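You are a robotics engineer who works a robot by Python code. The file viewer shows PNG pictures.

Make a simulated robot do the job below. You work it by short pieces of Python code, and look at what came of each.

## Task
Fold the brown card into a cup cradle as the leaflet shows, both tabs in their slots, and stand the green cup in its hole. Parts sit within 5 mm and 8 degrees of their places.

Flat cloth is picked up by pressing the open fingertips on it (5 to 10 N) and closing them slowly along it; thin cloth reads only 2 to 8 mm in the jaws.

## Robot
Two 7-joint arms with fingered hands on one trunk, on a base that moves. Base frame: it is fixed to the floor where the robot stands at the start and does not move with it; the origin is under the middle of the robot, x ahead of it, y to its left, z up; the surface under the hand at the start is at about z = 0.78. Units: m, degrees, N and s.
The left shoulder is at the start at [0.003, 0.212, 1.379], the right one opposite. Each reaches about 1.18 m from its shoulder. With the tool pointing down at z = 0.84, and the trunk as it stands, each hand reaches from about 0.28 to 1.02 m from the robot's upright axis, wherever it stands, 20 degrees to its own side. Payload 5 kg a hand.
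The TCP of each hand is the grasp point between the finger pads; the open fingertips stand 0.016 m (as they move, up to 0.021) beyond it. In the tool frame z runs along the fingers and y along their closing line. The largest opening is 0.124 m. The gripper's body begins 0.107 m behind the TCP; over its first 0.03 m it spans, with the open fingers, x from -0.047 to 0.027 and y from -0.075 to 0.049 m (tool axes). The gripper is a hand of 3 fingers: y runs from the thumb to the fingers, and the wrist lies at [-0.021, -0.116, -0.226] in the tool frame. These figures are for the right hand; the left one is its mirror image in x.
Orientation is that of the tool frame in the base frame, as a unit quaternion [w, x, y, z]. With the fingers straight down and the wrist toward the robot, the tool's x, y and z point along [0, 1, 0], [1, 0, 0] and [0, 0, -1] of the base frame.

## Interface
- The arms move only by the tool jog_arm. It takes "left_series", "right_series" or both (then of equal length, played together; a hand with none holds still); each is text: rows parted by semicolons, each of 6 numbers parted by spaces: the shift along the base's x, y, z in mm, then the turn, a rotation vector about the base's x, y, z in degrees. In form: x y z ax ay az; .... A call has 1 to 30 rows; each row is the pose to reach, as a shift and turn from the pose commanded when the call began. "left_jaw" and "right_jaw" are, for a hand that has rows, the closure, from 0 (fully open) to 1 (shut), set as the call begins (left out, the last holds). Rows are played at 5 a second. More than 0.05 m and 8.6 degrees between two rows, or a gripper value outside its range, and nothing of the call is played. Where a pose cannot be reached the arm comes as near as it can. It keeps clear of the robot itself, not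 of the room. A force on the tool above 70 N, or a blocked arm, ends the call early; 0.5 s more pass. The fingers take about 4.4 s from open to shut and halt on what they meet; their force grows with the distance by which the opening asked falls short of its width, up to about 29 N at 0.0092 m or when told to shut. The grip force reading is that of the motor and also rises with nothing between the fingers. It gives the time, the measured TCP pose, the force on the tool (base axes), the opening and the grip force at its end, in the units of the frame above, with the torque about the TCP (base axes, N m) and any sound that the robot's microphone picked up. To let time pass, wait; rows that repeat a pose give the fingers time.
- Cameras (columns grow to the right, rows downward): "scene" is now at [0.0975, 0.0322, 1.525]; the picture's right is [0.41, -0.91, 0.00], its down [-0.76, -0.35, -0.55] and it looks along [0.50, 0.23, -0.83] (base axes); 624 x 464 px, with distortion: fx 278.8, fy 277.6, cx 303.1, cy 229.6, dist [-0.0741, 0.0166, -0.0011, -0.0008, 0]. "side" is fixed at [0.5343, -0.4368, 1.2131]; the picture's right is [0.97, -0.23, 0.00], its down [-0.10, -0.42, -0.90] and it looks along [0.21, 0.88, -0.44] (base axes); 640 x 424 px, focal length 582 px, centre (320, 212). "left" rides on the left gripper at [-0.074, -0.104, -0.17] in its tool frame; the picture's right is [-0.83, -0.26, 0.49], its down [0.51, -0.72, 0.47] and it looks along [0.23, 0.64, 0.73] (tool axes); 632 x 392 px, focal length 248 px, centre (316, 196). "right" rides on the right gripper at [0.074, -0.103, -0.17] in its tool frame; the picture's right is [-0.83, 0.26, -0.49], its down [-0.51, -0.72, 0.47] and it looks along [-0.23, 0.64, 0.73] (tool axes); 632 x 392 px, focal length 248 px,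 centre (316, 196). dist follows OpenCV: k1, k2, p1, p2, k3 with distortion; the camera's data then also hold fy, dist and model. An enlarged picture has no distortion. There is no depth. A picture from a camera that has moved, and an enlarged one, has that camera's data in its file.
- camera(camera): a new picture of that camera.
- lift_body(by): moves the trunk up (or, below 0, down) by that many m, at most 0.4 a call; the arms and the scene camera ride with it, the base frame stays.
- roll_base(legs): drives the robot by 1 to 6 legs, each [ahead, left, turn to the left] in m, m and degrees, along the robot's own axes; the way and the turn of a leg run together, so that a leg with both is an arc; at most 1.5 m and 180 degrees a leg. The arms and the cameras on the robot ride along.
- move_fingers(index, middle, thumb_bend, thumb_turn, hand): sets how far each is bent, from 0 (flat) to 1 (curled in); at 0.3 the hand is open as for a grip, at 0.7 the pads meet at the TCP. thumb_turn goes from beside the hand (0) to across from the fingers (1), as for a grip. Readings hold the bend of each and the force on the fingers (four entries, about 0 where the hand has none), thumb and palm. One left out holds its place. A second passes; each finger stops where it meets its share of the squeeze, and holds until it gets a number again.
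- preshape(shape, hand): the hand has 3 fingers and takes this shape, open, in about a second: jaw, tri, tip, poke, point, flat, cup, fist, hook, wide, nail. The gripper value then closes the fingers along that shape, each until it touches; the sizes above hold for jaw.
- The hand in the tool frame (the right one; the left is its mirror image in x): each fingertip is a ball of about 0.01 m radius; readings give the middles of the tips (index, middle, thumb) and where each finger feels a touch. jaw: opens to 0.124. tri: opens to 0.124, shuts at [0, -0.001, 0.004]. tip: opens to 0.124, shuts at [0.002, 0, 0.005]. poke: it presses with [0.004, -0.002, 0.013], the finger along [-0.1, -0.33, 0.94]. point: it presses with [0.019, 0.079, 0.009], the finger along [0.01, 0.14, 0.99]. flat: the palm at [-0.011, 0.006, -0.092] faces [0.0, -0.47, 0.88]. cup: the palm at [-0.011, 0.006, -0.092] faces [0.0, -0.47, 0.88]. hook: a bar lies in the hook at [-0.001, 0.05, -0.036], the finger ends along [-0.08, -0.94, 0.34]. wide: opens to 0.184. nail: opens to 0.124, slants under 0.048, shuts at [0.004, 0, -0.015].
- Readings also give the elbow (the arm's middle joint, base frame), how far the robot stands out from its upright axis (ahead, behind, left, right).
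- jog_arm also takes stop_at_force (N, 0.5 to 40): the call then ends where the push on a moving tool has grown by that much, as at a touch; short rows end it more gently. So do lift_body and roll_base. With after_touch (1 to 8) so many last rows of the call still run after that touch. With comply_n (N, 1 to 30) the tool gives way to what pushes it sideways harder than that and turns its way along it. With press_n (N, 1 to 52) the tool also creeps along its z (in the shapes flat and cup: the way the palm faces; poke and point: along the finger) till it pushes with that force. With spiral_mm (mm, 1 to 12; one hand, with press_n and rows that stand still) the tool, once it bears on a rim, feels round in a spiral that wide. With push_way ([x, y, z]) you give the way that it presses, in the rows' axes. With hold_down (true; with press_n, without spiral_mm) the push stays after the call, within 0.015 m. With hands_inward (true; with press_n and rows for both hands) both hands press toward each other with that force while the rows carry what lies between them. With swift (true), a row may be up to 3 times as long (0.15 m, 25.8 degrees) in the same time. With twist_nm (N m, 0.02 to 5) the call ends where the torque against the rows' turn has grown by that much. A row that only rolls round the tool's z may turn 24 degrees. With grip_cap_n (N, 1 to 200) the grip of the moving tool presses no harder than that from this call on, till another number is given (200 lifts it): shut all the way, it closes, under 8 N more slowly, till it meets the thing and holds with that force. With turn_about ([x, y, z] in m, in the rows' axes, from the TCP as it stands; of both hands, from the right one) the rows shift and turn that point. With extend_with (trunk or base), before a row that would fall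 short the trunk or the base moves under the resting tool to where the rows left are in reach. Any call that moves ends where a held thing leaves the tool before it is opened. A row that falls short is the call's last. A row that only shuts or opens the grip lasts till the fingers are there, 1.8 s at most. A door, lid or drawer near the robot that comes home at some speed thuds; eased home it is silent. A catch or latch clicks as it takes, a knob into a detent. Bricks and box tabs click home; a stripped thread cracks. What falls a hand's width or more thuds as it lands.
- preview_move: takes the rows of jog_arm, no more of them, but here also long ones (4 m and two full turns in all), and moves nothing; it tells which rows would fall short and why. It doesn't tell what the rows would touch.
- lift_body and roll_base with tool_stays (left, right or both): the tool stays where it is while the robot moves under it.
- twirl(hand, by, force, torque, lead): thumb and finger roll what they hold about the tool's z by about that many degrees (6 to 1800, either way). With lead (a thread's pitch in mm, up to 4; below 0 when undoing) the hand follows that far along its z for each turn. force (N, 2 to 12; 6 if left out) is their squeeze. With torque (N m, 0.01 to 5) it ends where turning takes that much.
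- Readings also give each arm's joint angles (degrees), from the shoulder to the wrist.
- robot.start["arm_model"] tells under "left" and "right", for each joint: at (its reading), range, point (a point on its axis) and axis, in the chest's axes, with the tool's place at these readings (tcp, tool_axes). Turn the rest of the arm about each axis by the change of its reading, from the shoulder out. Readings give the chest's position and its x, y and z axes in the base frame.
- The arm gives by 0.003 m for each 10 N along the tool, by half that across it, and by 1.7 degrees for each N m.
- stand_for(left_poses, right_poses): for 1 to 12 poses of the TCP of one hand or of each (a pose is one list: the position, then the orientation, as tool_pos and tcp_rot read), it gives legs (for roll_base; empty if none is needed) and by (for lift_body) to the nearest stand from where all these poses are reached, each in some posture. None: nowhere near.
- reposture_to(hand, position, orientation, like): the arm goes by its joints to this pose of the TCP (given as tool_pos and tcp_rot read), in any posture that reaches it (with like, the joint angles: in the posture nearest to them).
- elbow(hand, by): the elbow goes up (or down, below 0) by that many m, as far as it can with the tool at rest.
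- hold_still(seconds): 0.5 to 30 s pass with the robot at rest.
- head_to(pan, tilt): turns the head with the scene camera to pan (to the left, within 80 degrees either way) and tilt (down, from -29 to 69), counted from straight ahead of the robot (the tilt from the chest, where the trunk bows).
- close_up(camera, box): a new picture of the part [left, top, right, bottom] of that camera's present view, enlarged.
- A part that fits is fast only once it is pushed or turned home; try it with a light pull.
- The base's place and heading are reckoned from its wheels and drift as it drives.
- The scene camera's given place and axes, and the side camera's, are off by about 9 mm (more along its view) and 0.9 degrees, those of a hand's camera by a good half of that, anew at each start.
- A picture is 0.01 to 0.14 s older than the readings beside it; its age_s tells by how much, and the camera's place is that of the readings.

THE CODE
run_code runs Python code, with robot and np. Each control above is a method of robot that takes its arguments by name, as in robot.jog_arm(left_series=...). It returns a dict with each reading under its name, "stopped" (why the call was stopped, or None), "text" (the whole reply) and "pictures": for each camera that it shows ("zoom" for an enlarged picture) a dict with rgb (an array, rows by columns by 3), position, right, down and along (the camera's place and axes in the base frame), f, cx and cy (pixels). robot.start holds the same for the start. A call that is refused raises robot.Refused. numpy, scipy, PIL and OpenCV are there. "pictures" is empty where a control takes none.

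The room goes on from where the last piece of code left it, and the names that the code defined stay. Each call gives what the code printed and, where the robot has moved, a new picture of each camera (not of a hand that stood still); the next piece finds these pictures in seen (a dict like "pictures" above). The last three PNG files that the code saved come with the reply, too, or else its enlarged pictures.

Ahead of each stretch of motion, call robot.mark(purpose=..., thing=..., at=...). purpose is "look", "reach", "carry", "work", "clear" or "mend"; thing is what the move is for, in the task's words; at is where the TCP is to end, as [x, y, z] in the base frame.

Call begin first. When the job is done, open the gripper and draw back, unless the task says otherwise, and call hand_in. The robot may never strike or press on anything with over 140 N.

Request:
begin()

```text
The code runs in /workdir/runs/start0.
clock: 0.0
left_tool_pos: [0.4295, 0.5459, 1.0534]
left_tcp_rot: [-0.001, 0.707, 0.708, -0.001]
left_force: [-0.1, -0.8, 0.1]
left_ft_torque: [-0.01, 0.01, 0.0]
left_opening: 0.1232
left_grip_force: 0.1
left_shape: jaw
left_bend: [0.3, 0.3, 0.3, 0.97]
left_finger forces: [0.0, 0.1, 0.0, 0.1, 0.0, 0.1]
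left_fingertips: [[-0.009, 0.0718, 0.004], [0.0156, 0.0711, 0.0046], [-0.0005, -0.0714, 0.0032]]
left_joint angles: [-5.4, 38.7, 38.3, 126.2, 52.2, -91.5, -1.2]
left_elbow: [-0.0467, 0.5308, 1.0213]
right_tool_pos: [0.6909, 0.0979, 1.0288]
right_tcp_rot: [0.0, 0.707, 0.707, 0.001]
right_force: [-0.2, 0.7, 0.4]
right_ft_torque: [0.01, -0.03, -0.01]
right_opening: 0.1235
right_grip_force: 0.1
right_shape: jaw
right_bend: [0.3, 0.3, 0.3, 0.97]
right_finger forces: [0.1, 0.0, 0.0, 0.0, 0.1, 0.0]
right_fingertips: [[0.0098, 0.0706, 0.0035], [-0.0162, 0.0713, 0.0056], [-0.0002, -0.0719, 0.0017]]
right_joint angles: [47.5, 4.3, -42.6, 99.0, 5.8, -98.8, 43.4]
right_elbow: [0.3367, -0.2239, 1.0357]
trunk travel left (down, up): [-0.563, 0.0]
robot x, y, heading: [0.0004, -0.003, -0.2]
stands out: [0.786, 0.26, 0.636, 0.304]
chest position: [-0.0166, 0.0009, 1.3811]
chest axes: [[0.9931, 0.0, -0.1172], [0.0, 1.0, 0.0], [0.1172, 0.0, 0.9931]]
head pan, tilt: [24.5, 56.5]
at 0 s; pictures: scene, right, left, side
```

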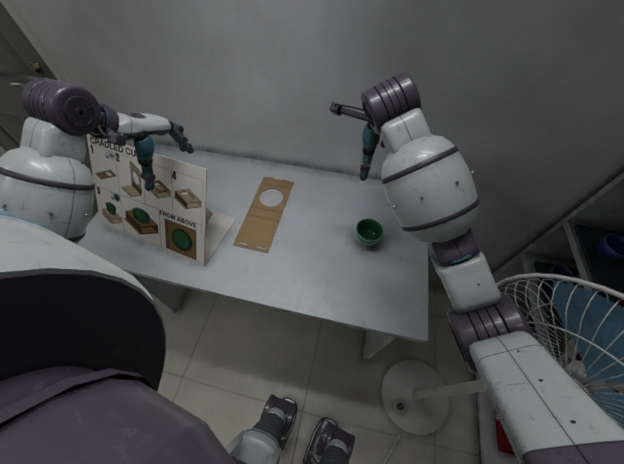

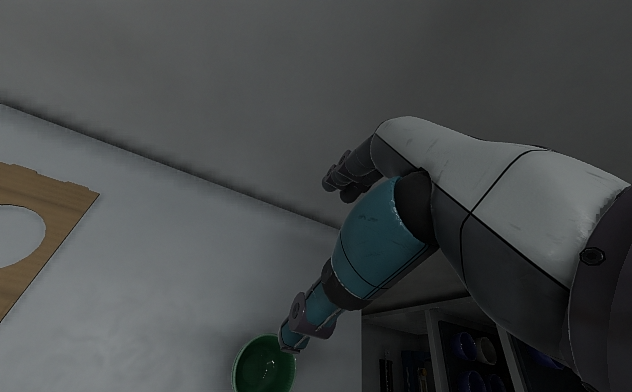

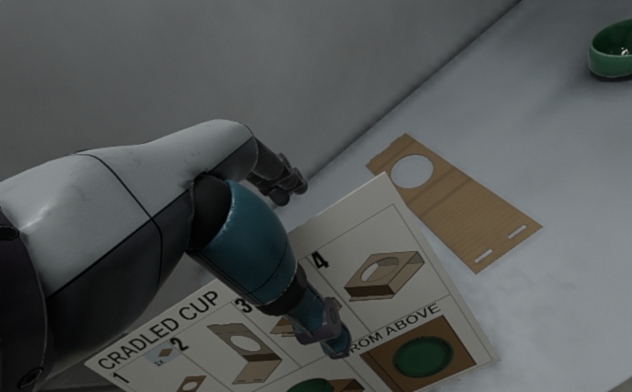

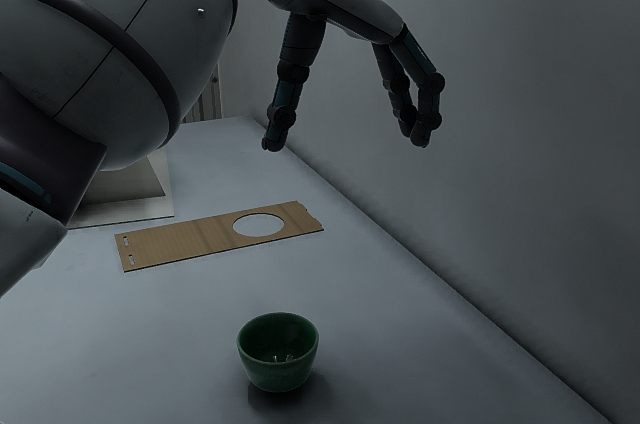

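```python
from PIL import Image
import json
def save(p,name): Image.fromarray(np.asarray(p['rgb']).astype('uint8')).save(name)
r=robot.close_up(camera="scene",box=[80,125,220,275]); save(r['pictures']['zoom'],'a.png'); print(r['text'])
r=robot.close_up(camera="left",box=[80,170,500,392]); save(r['pictures']['zoom'],'b.png')
r=robot.close_up(camera="scene",box=[215,165,315,265]); save(r['pictures']['zoom'],'c.png')
print(robot.start.keys())
print({k:v for k,v in robot.start['pictures']['scene'].items() if k!='rgb'})
```

```text
2.90 times; it has an f, cx and cy of its own
dict_keys(['stopped', 'text', 'clock', 'left_tool_pos', 'left_tcp_rot', 'left_force', 'left_ft_torque', 'left_opening', 'left_grip_force', 'left_shape', 'left_bend', 'left_finger forces', 'left_fingertips', 'left_joint angles', 'left_elbow', 'right_tool_pos', 'right_tcp_rot', 'right_force', 'right_ft_torque', 'right_opening', 'right_grip_force', 'right_shape', 'right_bend', 'right_finger forces', 'right_fingertips', 'right_joint angles', 'right_elbow', 'trunk travel left (down, up)', 'robot x, y, heading', 'stands out', 'chest position', 'chest axes', 'head pan, tilt', 'pictures', 'arm_model'])
{'position': array([0.0975, 0.0322, 1.525 ]), 'right': array([ 0.4145, -0.9101,  0.    ]), 'down': array([-0.7593, -0.3458, -0.5513]), 'along': array([ 0.5017,  0.2285, -0.8343]), 'f': 278.8, 'cx': 303.1, 'cy': 229.6, 'fy': 277.6, 'dist': array([-0.0741,  0.0166, -0.0011, -0.0008,  0.    ]), 'model': 'radial', 'age_s': 0.124}
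at 0 s; pictures: a.png, b.png, c.png
```

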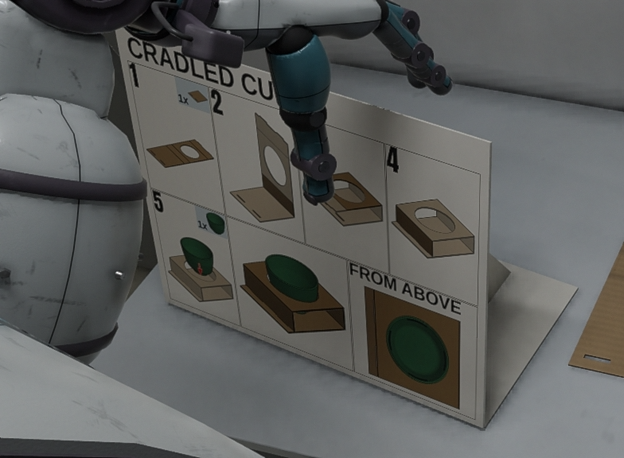

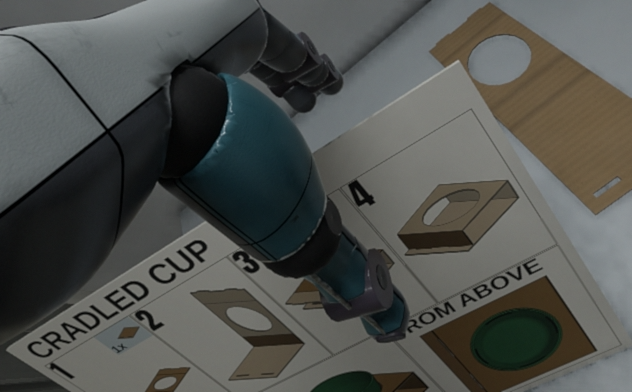

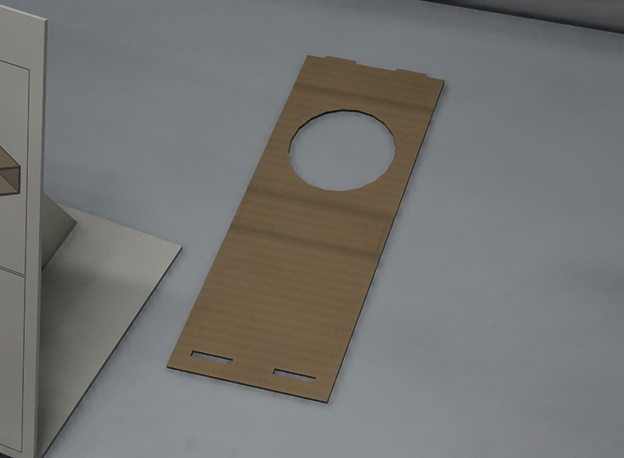

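```python
def cu(cam,box,name,scale=1.6):
    r=robot.close_up(camera=cam,box=box); p=r['pictures']['zoom']
    im=Image.fromarray(np.asarray(p['rgb']).astype('uint8'))
    if scale!=1: im=im.resize((int(im.width*scale),int(im.height*scale)),Image.LANCZOS)
    im.save(name); return p
cu('scene',[88,140,158,205],'a.png')
cu('left',[320,225,440,315],'b.png')
cu('scene',[95,180,170,245],'c.png')
```

```text
at 0 s; pictures: a.png, b.png, c.png
```

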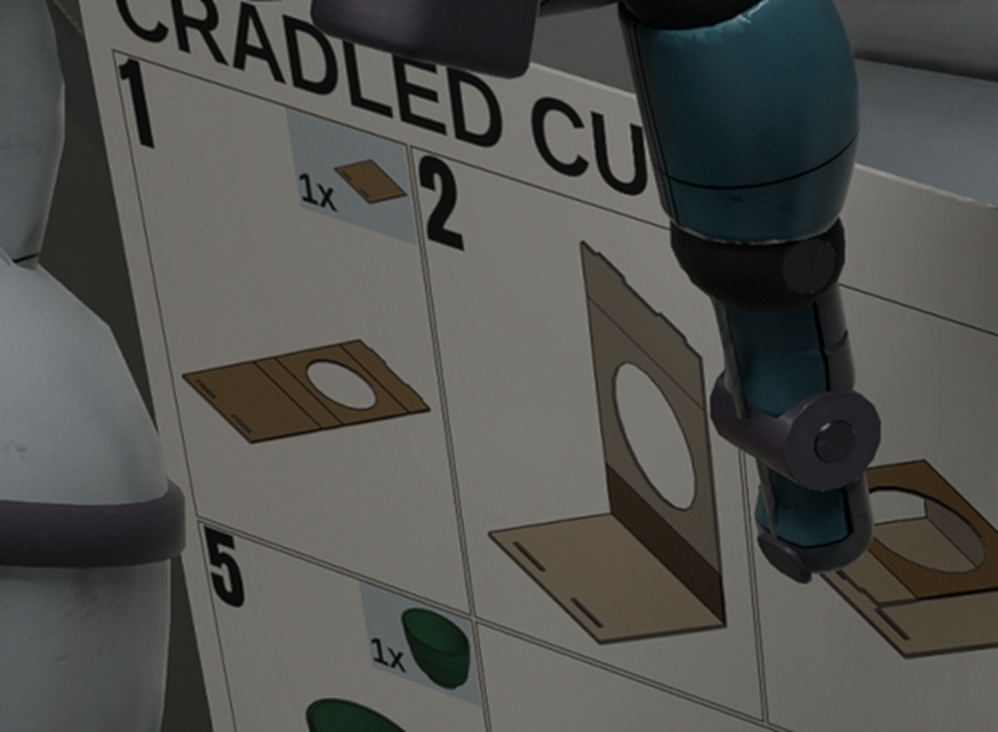

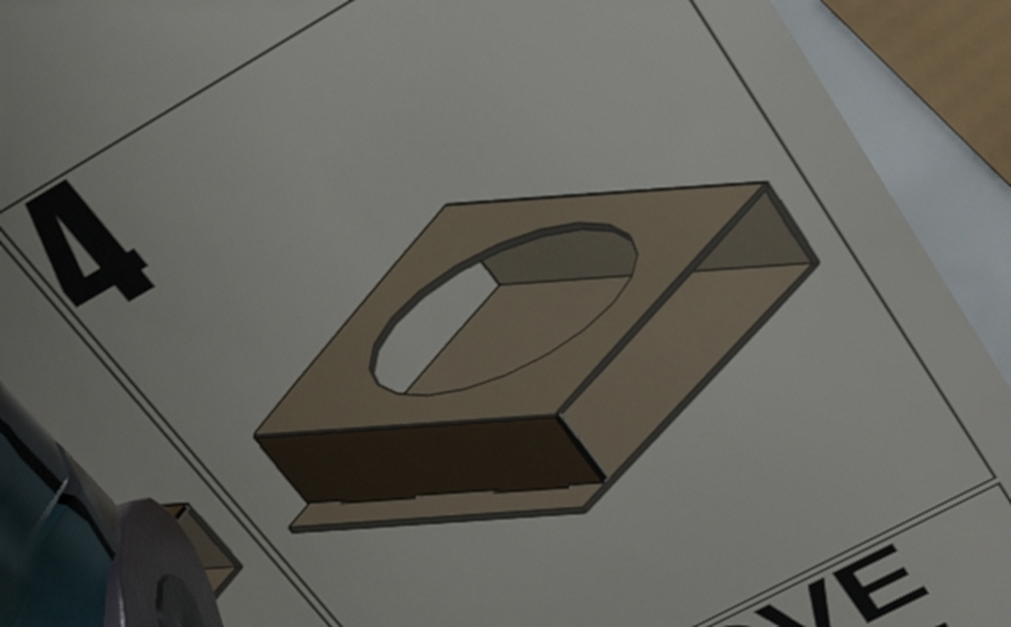

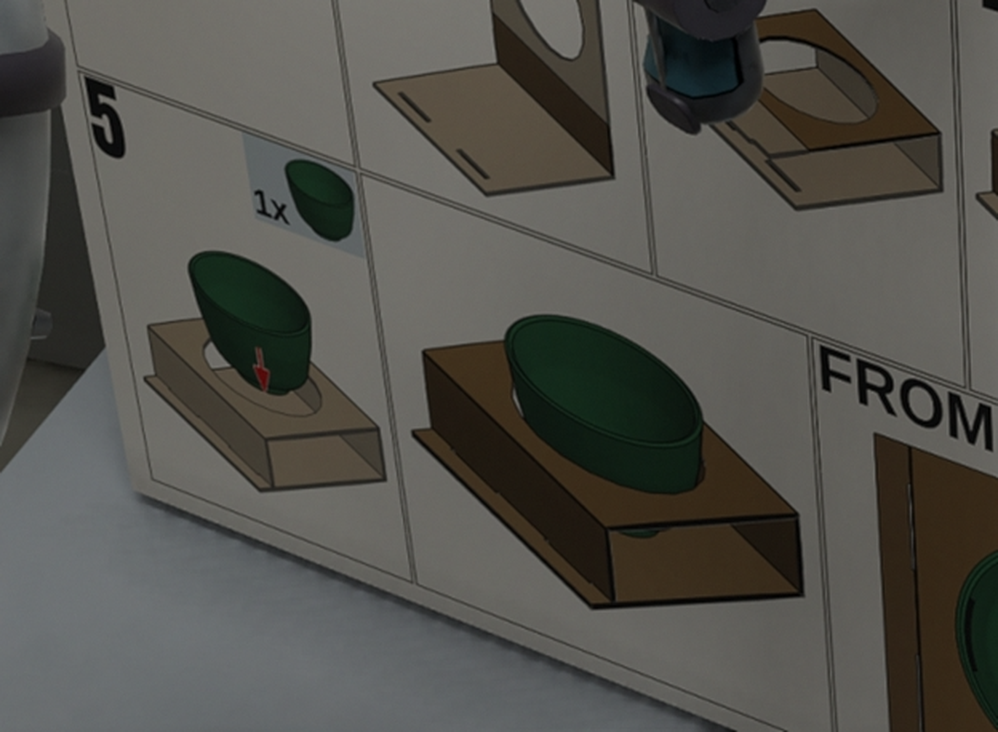

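```python
cu('left',[170,290,330,392],'a.png')
cu('side',[100,170,340,300],'b.png')
cu('scene',[140,160,210,260],'c.png')
```

```text
at 0 s; pictures: a.png, b.png, c.png
```

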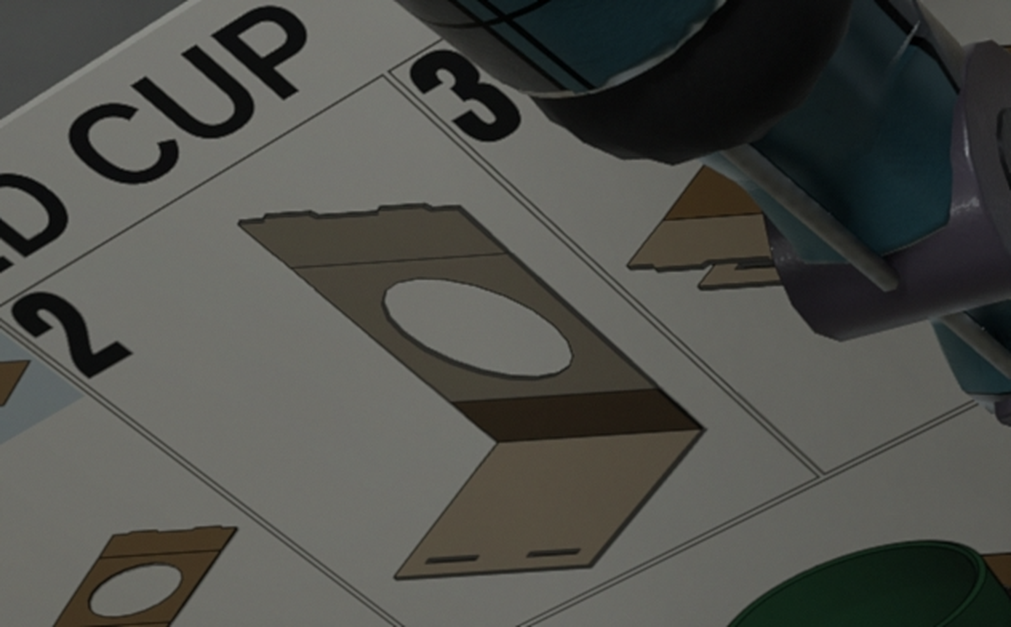

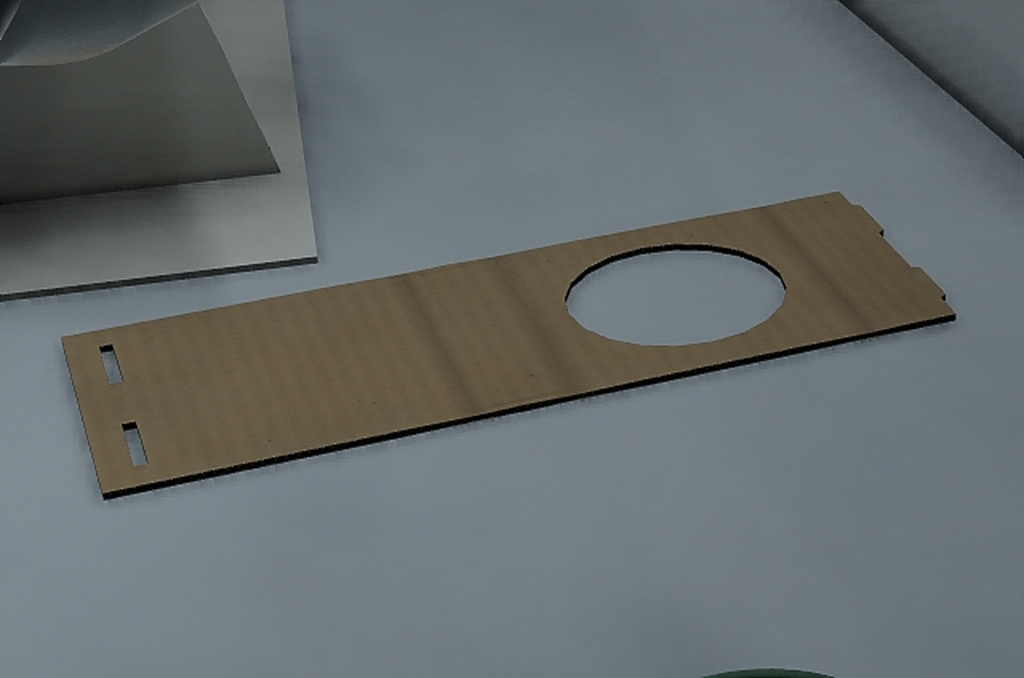

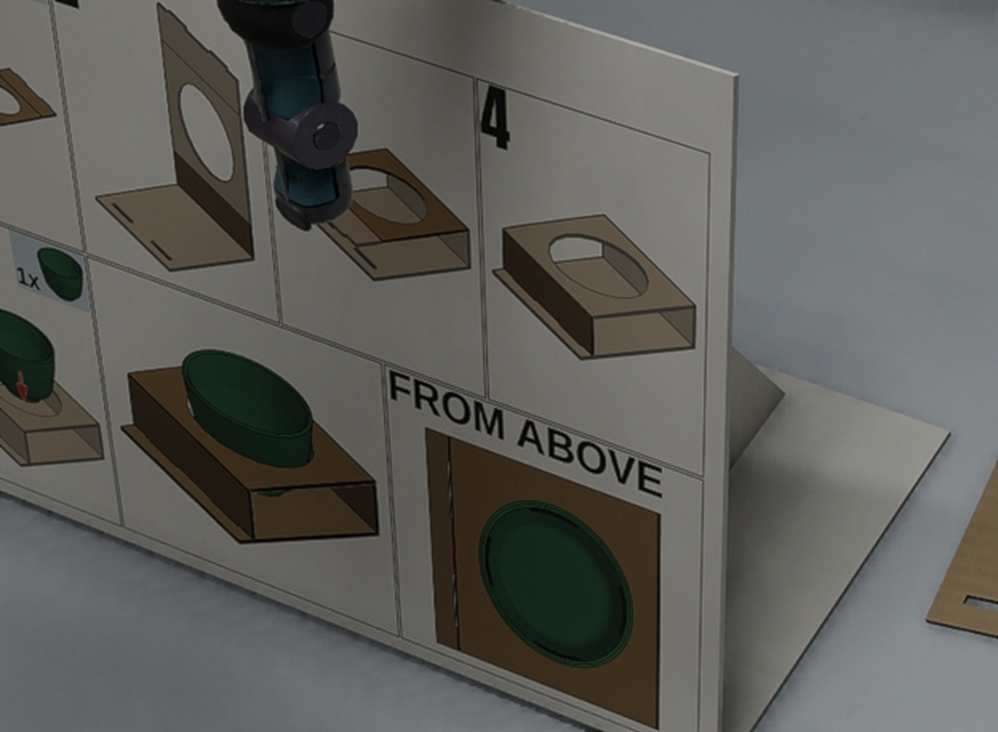

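```python
Z={}
Z['scene']=cu('scene',[215,165,315,265],'a.png',2)
Z['side']=cu('side',[100,170,340,300],'b.png',2)
Z['left']=cu('left',[350,120,560,285],'c.png',2)
for k,p in Z.items(): print(k,{a:b for a,b in p.items() if a!='rgb'},p['rgb'].shape)
print(robot.start['arm_model'])
```

```text
scene {'position': array([0.0975, 0.0322, 1.525 ]), 'right': array([ 0.4145, -0.9101,  0.    ]), 'down': array([-0.7593, -0.3458, -0.5513]), 'along': array([ 0.5017,  0.2285, -0.8343]), 'f': 1260.0, 'cx': 486.0, 'cy': 296.0, 'age_s': 0.124} (458, 624, 3)
side {'position': array([ 0.5343, -0.4368,  1.2131]), 'right': array([ 0.973 , -0.2307,  0.    ]), 'down': array([-0.1007, -0.4248, -0.8996]), 'along': array([ 0.2076,  0.8754, -0.4366]), 'f': 1553.2, 'cx': 586.7, 'cy': 150.7, 'age_s': 0.129} (424, 640, 3)
left {'position': array([0.3265, 0.4723, 1.2241]), 'right': array([-0.2608, -0.8296, -0.4938]), 'down': array([-0.7211,  0.5074, -0.4718]), 'along': array([ 0.6419,  0.2329, -0.7305]), 'f': 589.8, 'cx': -14.2, 'cy': 180.6, 'age_s': 0.132} (392, 632, 3)
{'left': {'at': [-5.45, 38.73, 38.27, 126.16, 52.2, -91.48, -1.2], 'range': [[-66.0, 170.0], [-23.0, 147.0], [-147.0, 147.0], [2.0, 144.0], [-164.0, 164.0], [-115.0, 115.0], [-172.0, 172.0]], 'point': [[0.02, 0.128, 0.0], [0.02, 0.2117, 0.0], [0.0094, 0.3015, -0.1115], [0.014, 0.5284, -0.3604], [0.1287, 0.5597, -0.276], [0.3402, 0.566, -0.063], [0.3782, 0.566, -0.1027]], 'axis': [[0.0, -1.0, 0.0], [0.9955, 0.0, -0.0949], [0.074, -0.6256, 0.7766], [0.5699, -0.6125, -0.5477], [-0.7044, -0.021, -0.7095], [0.0151, -0.9998, 0.0146], [-0.6912, 0.0001, 0.7227]], 'slides': [False, False, False, False, False, False, False], 'tcp': [0.4816, 0.5446, -0.2734], 'tool_axes': [[0.0, 1.0, -0.0002], [0.9931, 0.0, 0.1171], [0.1171, -0.0002, -0.9931]]},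 'right': {'at': [47.51, 4.31, -42.61, 98.95, 5.8, -98.83, 43.38], 'range': [[-66.0, 170.0], [-23.0, 147.0], [-147.0, 147.0], [2.0, 144.0], [-164.0, 164.0], [-115.0, 115.0], [-172.0, 172.0]], 'point': [[0.02, -0.1279, 0.0], [0.02, -0.2117, 0.0], [0.1255, -0.2225, -0.0967], [0.391, -0.2235, -0.304], [0.4785, -0.1265, -0.2393], [0.6027, 0.0773, -0.057], [0.6407, 0.0772, -0.0968]], 'axis': [[0.0, -1.0, 0.0], [-0.6755, 0.0, -0.7374], [0.7353, -0.0752, -0.6736], [0.4165, -0.7339, 0.5366], [0.4138, 0.6785, 0.6069], [0.4962, -0.7271, 0.4746], [0.6908, -0.0006, -0.7231]], 'slides': [False, False, False, False, False, False, False], 'tcp': [0.744, 0.0985, -0.2675], 'tool_axes': [[0.0006, 1.0, -0.0002], [0.9932, -0.0006, 0.1165], [0.1165, -0.0003, -0.9932]]}}
at 0 s; pictures: a.png, b.png, c.png
```

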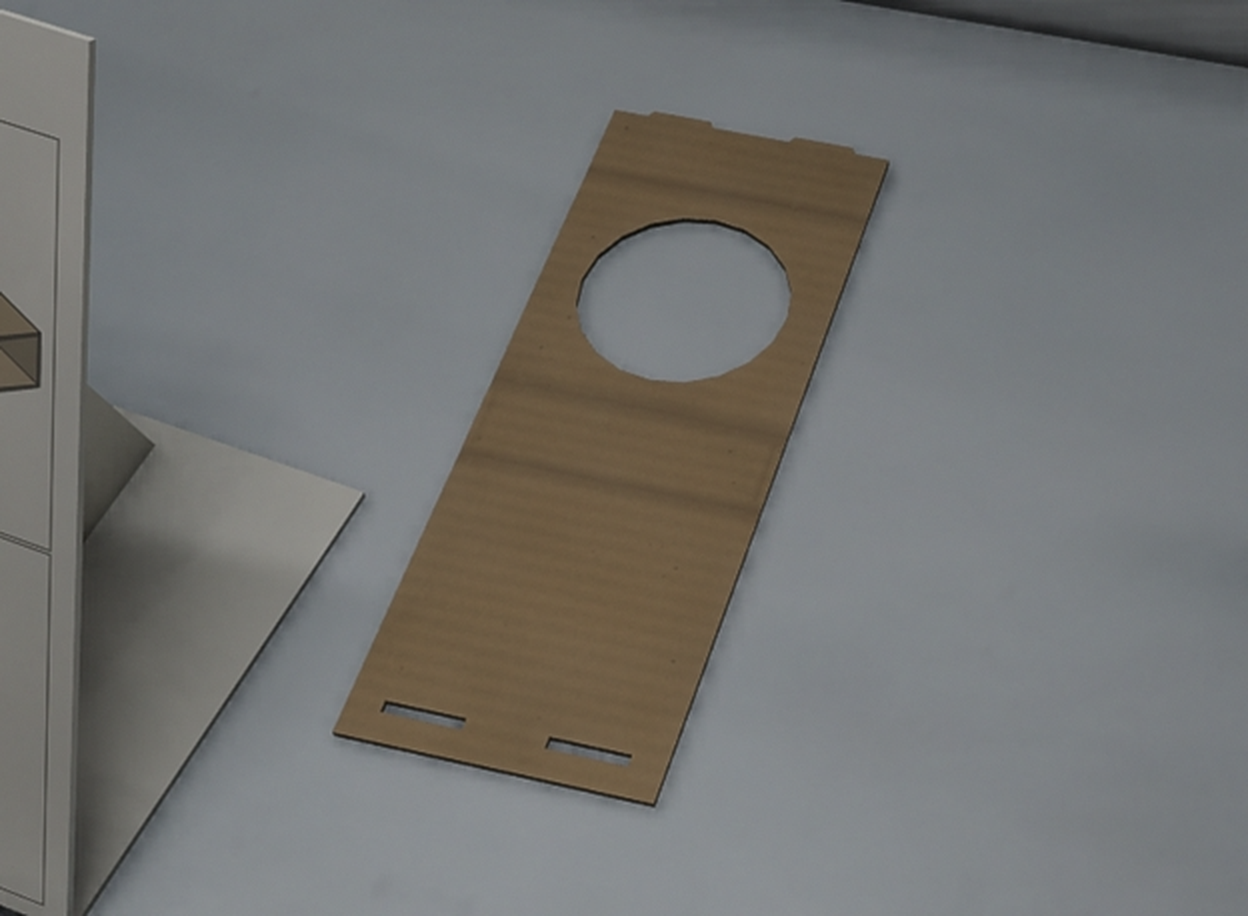

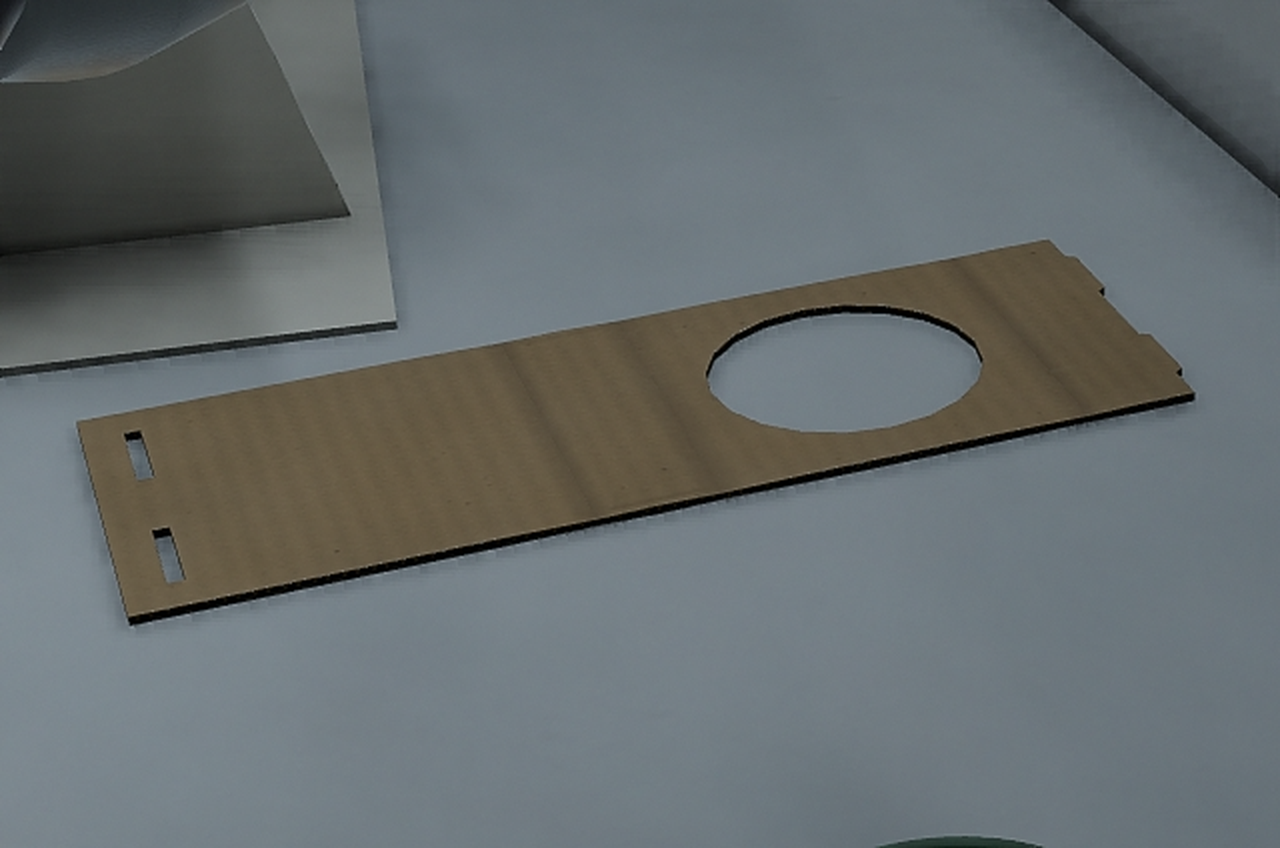

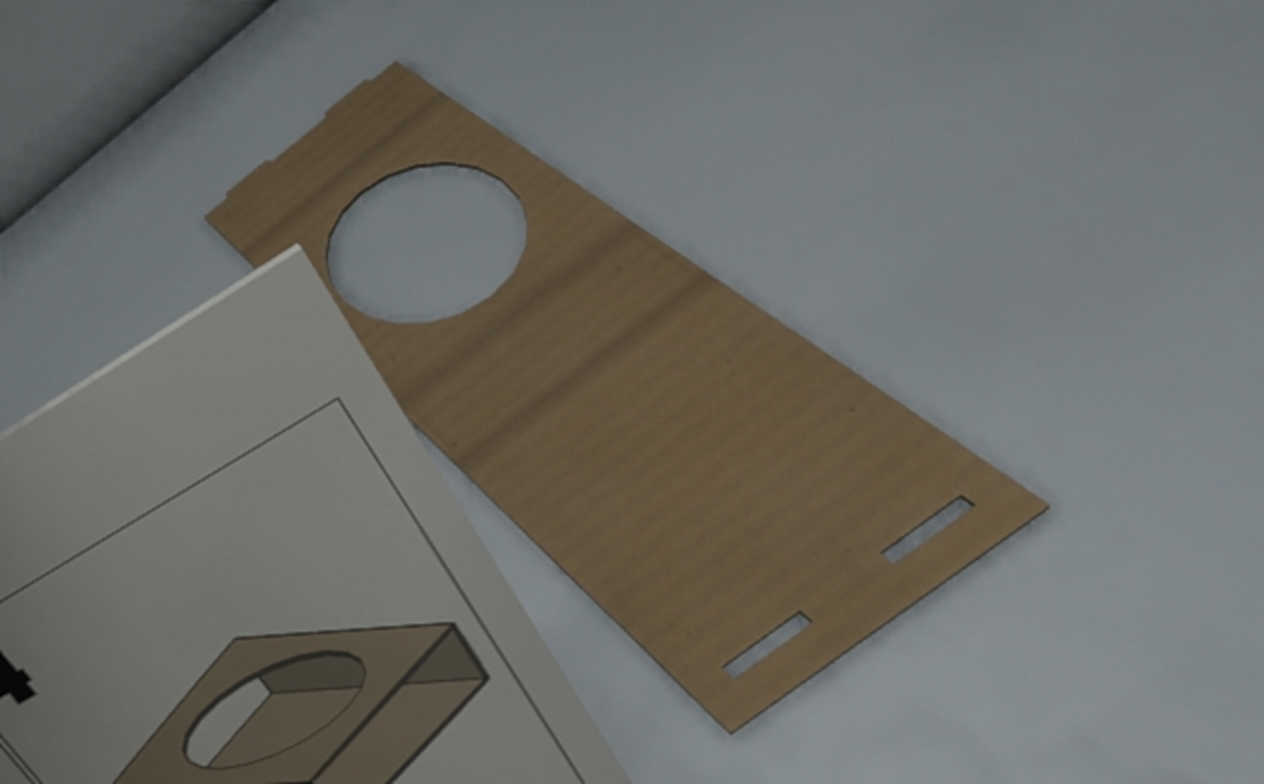

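```python
np.set_printoptions(precision=4,suppress=True,linewidth=160)
def ray(p,u,v,s=1):
    u=(u+0.5)/s-0.5 if s!=1 else u; v=(v+0.5)/s-0.5 if s!=1 else v
    d=p['along']+p['right']*(u-p['cx'])/p['f']+p['down']*(v-p['cy'])/p.get('fy',p['f'])
    return np.array(p['position']),d/np.linalg.norm(d)
def onz(p,u,v,z,s=1):
    o,d=ray(p,u,v,s); return o+d*(z-o[2])/d[2]
def tri(rs):
    A=np.zeros((3,3));b=np.zeros(3)
    for o,d in rs:
        M=np.eye(3)-np.outer(d,d);A+=M;b+=M@o
    x=np.linalg.solve(A,b)
    return x,[float(np.linalg.norm(np.cross(x-o,d))*1000) for o,d in rs]
def proj(p,X,s=1):
    d=np.array(X)-p['position']; z=d@p['along']
    return np.array([(p['cx']+p['f']*(d@p['right'])/z+0.5)*s-0.5,(p['cy']+p.get('fy',p['f'])*(d@p['down'])/z+0.5)*s-0.5])
pts={'nearL':dict(scene=(333,733),side=(78,422),left=(731,733)),
'nearR':dict(scene=(654,803),side=(130,617),left=(1049,506)),
'farL':dict(scene=(615,110),side=(1049,239),left=(205,217)),
'farR':dict(scene=(888,161),side=(1194,393),left=(397,61)),
'slotL_outer_far':dict(scene=(386,701),side=(141,431),left=(722,667)),
'slotR_outer_far':dict(scene=(632,756),side=(185,579),left=(962,495)),
'slotL_inner_far':dict(scene=(466,718),side=(155,477),left=(800,611)),
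'slotR_inner_far':dict(scene=(549,737),side=(170,528),left=(881,552)),
'c1L':dict(scene=(459,457),side=(505,343),left=(466,469)),
'c1R':dict(scene=(759,515),side=(600,519),left=(708,274)),
'c2L':dict(scene=(495,378),side=(618,321)),
'c2R':dict(scene=(786,438),side=(725,492),left=(636,225)),
'c3L':dict(scene=(589,169),side=(950,259)),
'c3R':dict(scene=(866,221),side=(1087,416),left=(445,94)),
'standcorner':dict(scene=(364,492),side=(396,321)),
'leaftopR':dict(scene=(93,39),left=(298,245)),
}
for k,v in pts.items():
    x,e=tri([ray(Z[c],*uv,2) for c,uv in v.items()])
    print(k,x,np.round(e,1),[ (c,onz(Z[c],*uv,0.783,2)[:2]) for c,uv in v.items()])
```

```text
nearL [0.4097 0.4172 0.7812] [8.5 4.1 8.7] [('scene', array([0.4013, 0.4098])), ('side', array([0.407 , 0.4212])), ('left', array([0.4176, 0.4203]))]
nearR [0.4313 0.304  0.7797] [7.8 4.1 8.7] [('scene', array([0.4227, 0.2974])), ('side', array([0.4287, 0.3045])), ('left', array([0.4389, 0.3077]))]
farL [0.7073 0.4726 0.7833] [10.1  3.6  6.9] [('scene', array([0.6965, 0.4637])), ('side', array([0.7096, 0.4815])), ('left', array([0.7153, 0.4762]))]
farR [0.7294 0.3599 0.7812] [9.8 3.3 7.1] [('scene', array([0.7171, 0.3513])), ('side', array([0.7303, 0.3635])), ('left', array([0.7361, 0.363 ]))]
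slotL_outer_far [0.428  0.4075 0.7812] [8.4 4.  8.7] [('scene', array([0.4197, 0.4001])), ('side', array([0.4253, 0.4111])), ('left', array([0.436 , 0.4106]))]
slotR_outer_far [0.4444 0.3196 0.7804] [8.2 4.  8.8] [('scene', array([0.4356, 0.3128])), ('side', array([0.4418, 0.3213])), ('left', array([0.4522, 0.3229]))]
slotL_inner_far [0.4335 0.3786 0.7811] [8.1 3.9 8.6] [('scene', array([0.4252, 0.3716])), ('side', array([0.4308, 0.3815])), ('left', array([0.4414, 0.3815]))]
slotR_inner_far [0.4391 0.3487 0.7806] [8.1 3.9 8.8] [('scene', array([0.4304, 0.3421])), ('side', array([0.4365, 0.3505])), ('left', array([0.4471, 0.3517]))]
c1L [0.5305 0.4391 0.7817] [9.7 3.8 6.7] [('scene', array([0.5199, 0.4311])), ('side', array([0.5312, 0.4449])), ('left', array([0.5367, 0.4416]))]
c1R [0.5535 0.3273 0.78  ] [9.5 3.3 8.5] [('scene', array([0.5423, 0.3193])), ('side', array([0.5522, 0.3282])), ('left', array([0.5607, 0.3306]))]
c2L [0.5619 0.4398 0.7851] [5.3 5.3] [('scene', array([0.5572, 0.4378])), ('side', array([0.5663, 0.4524]))]
c2R [0.588  0.3338 0.7804] [9.  3.1 7.3] [('scene', array([0.5773, 0.3261])), ('side', array([0.5875, 0.3354])), ('left', array([0.5941, 0.3369]))]
c3L [0.669  0.4594 0.7854] [5.6 5.6] [('scene', array([0.664 , 0.4575])), ('side', array([0.6751, 0.4736]))]
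c3R [0.6961 0.3538 0.7812] [9.3 2.9 7.3] [('scene', array([0.6849, 0.3455])), ('side', array([0.6961, 0.3565])), ('left', array([0.7029, 0.3569]))]
standcorner [0.4955 0.4557 0.7857] [4.7 4.7] [('scene', array([0.492 , 0.4543])), ('side', array([0.4986, 0.4684]))]
leaftopR [0.4642 0.4617 1.0371] [6.7 6.7] [('scene', array([0.6425, 0.6794])), ('left', array([0.6713, 0.4473]))]
at 0 s; pictures: none, as the robot has not moved
```

```python
def cub(cam,box,name,scale=2,gamma=0.6):
    r=robot.close_up(camera=cam,box=box); p=r['pictures']['zoom']
    a=(255*(np.asarray(p['rgb'])/255.)**gamma).astype('uint8')
    im=Image.fromarray(a)
    if scale!=1: im=im.resize((int(im.width*scale),int(im.height*scale)),Image.LANCZOS)
    im.save(name); return p
Z['side_h']=cub('side',[230,0,480,165],'a.png')
Z['right_h']=cub('right',[210,110,500,392],'b.png')
Z['left_h']=cub('left',[170,110,400,380],'c.png')
```

```text
at 0 s; pictures: a.png, b.png, c.png
```

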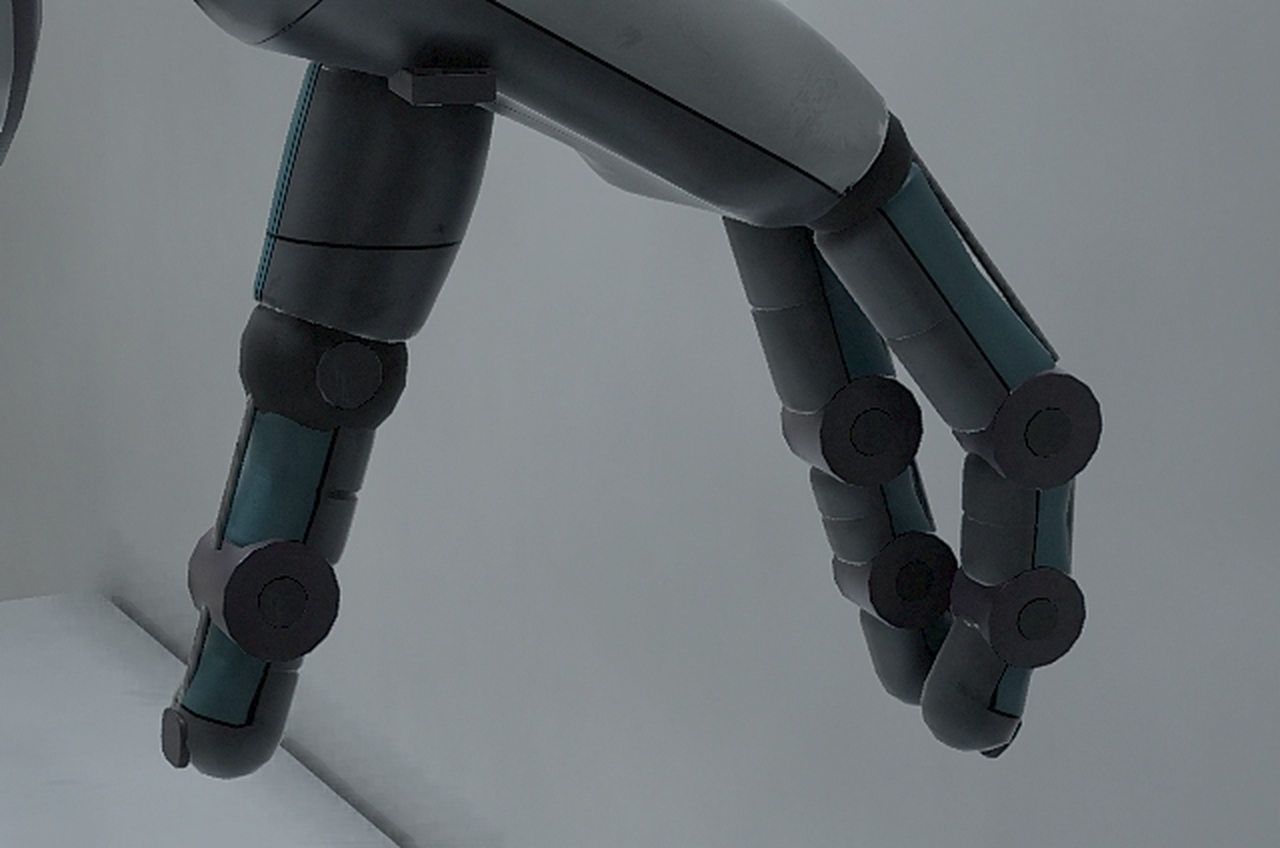

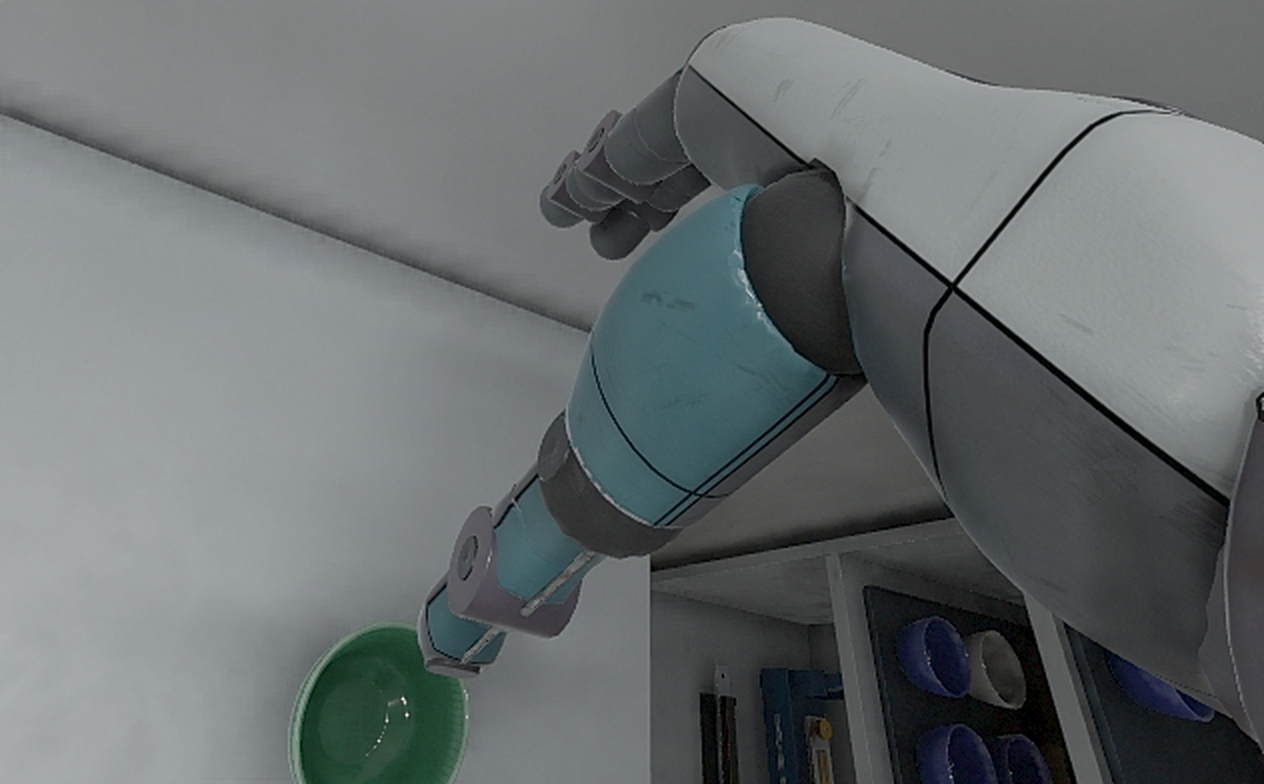

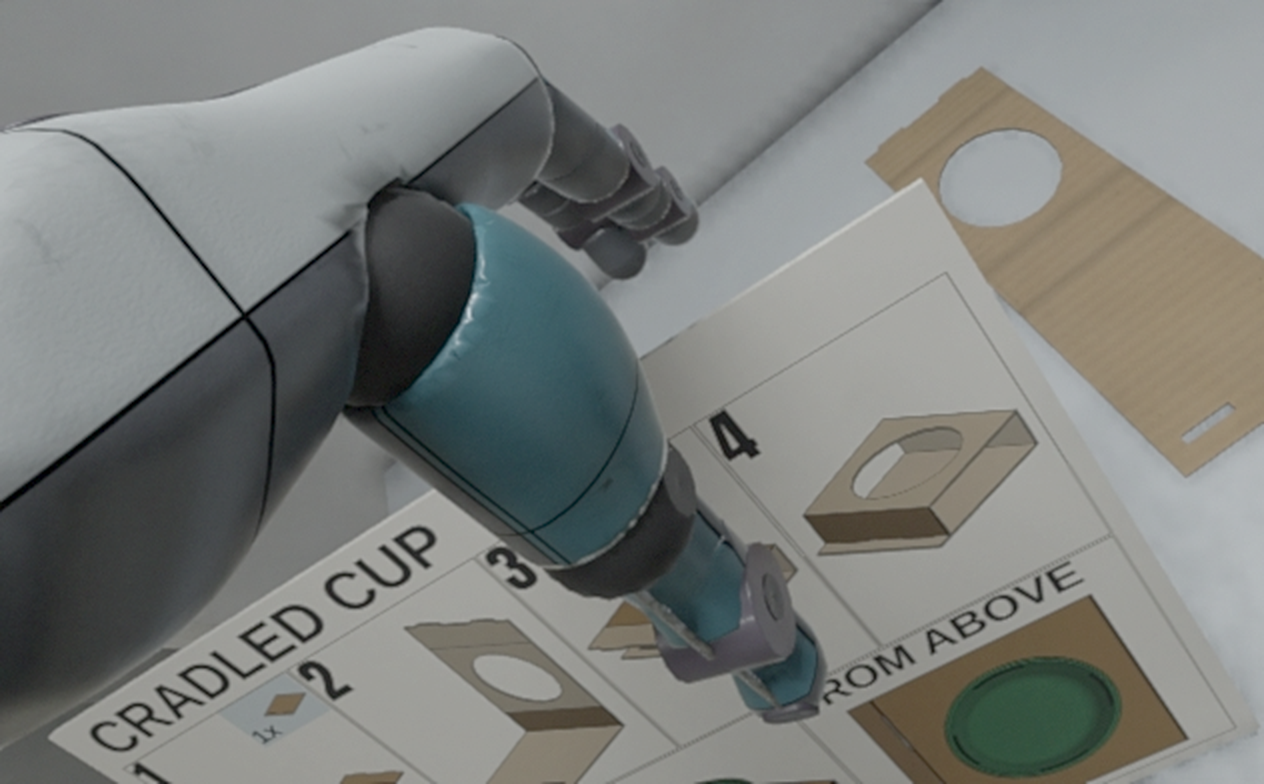

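```python
Z['side_c']=cub('side',[200,295,360,405],'a.png')
Z['right_c']=cub('right',[0,130,200,330],'b.png')
Z['scene_c']=cub('scene',[320,140,420,260],'c.png')
```

```text
at 0 s; pictures: a.png, b.png, c.png
```

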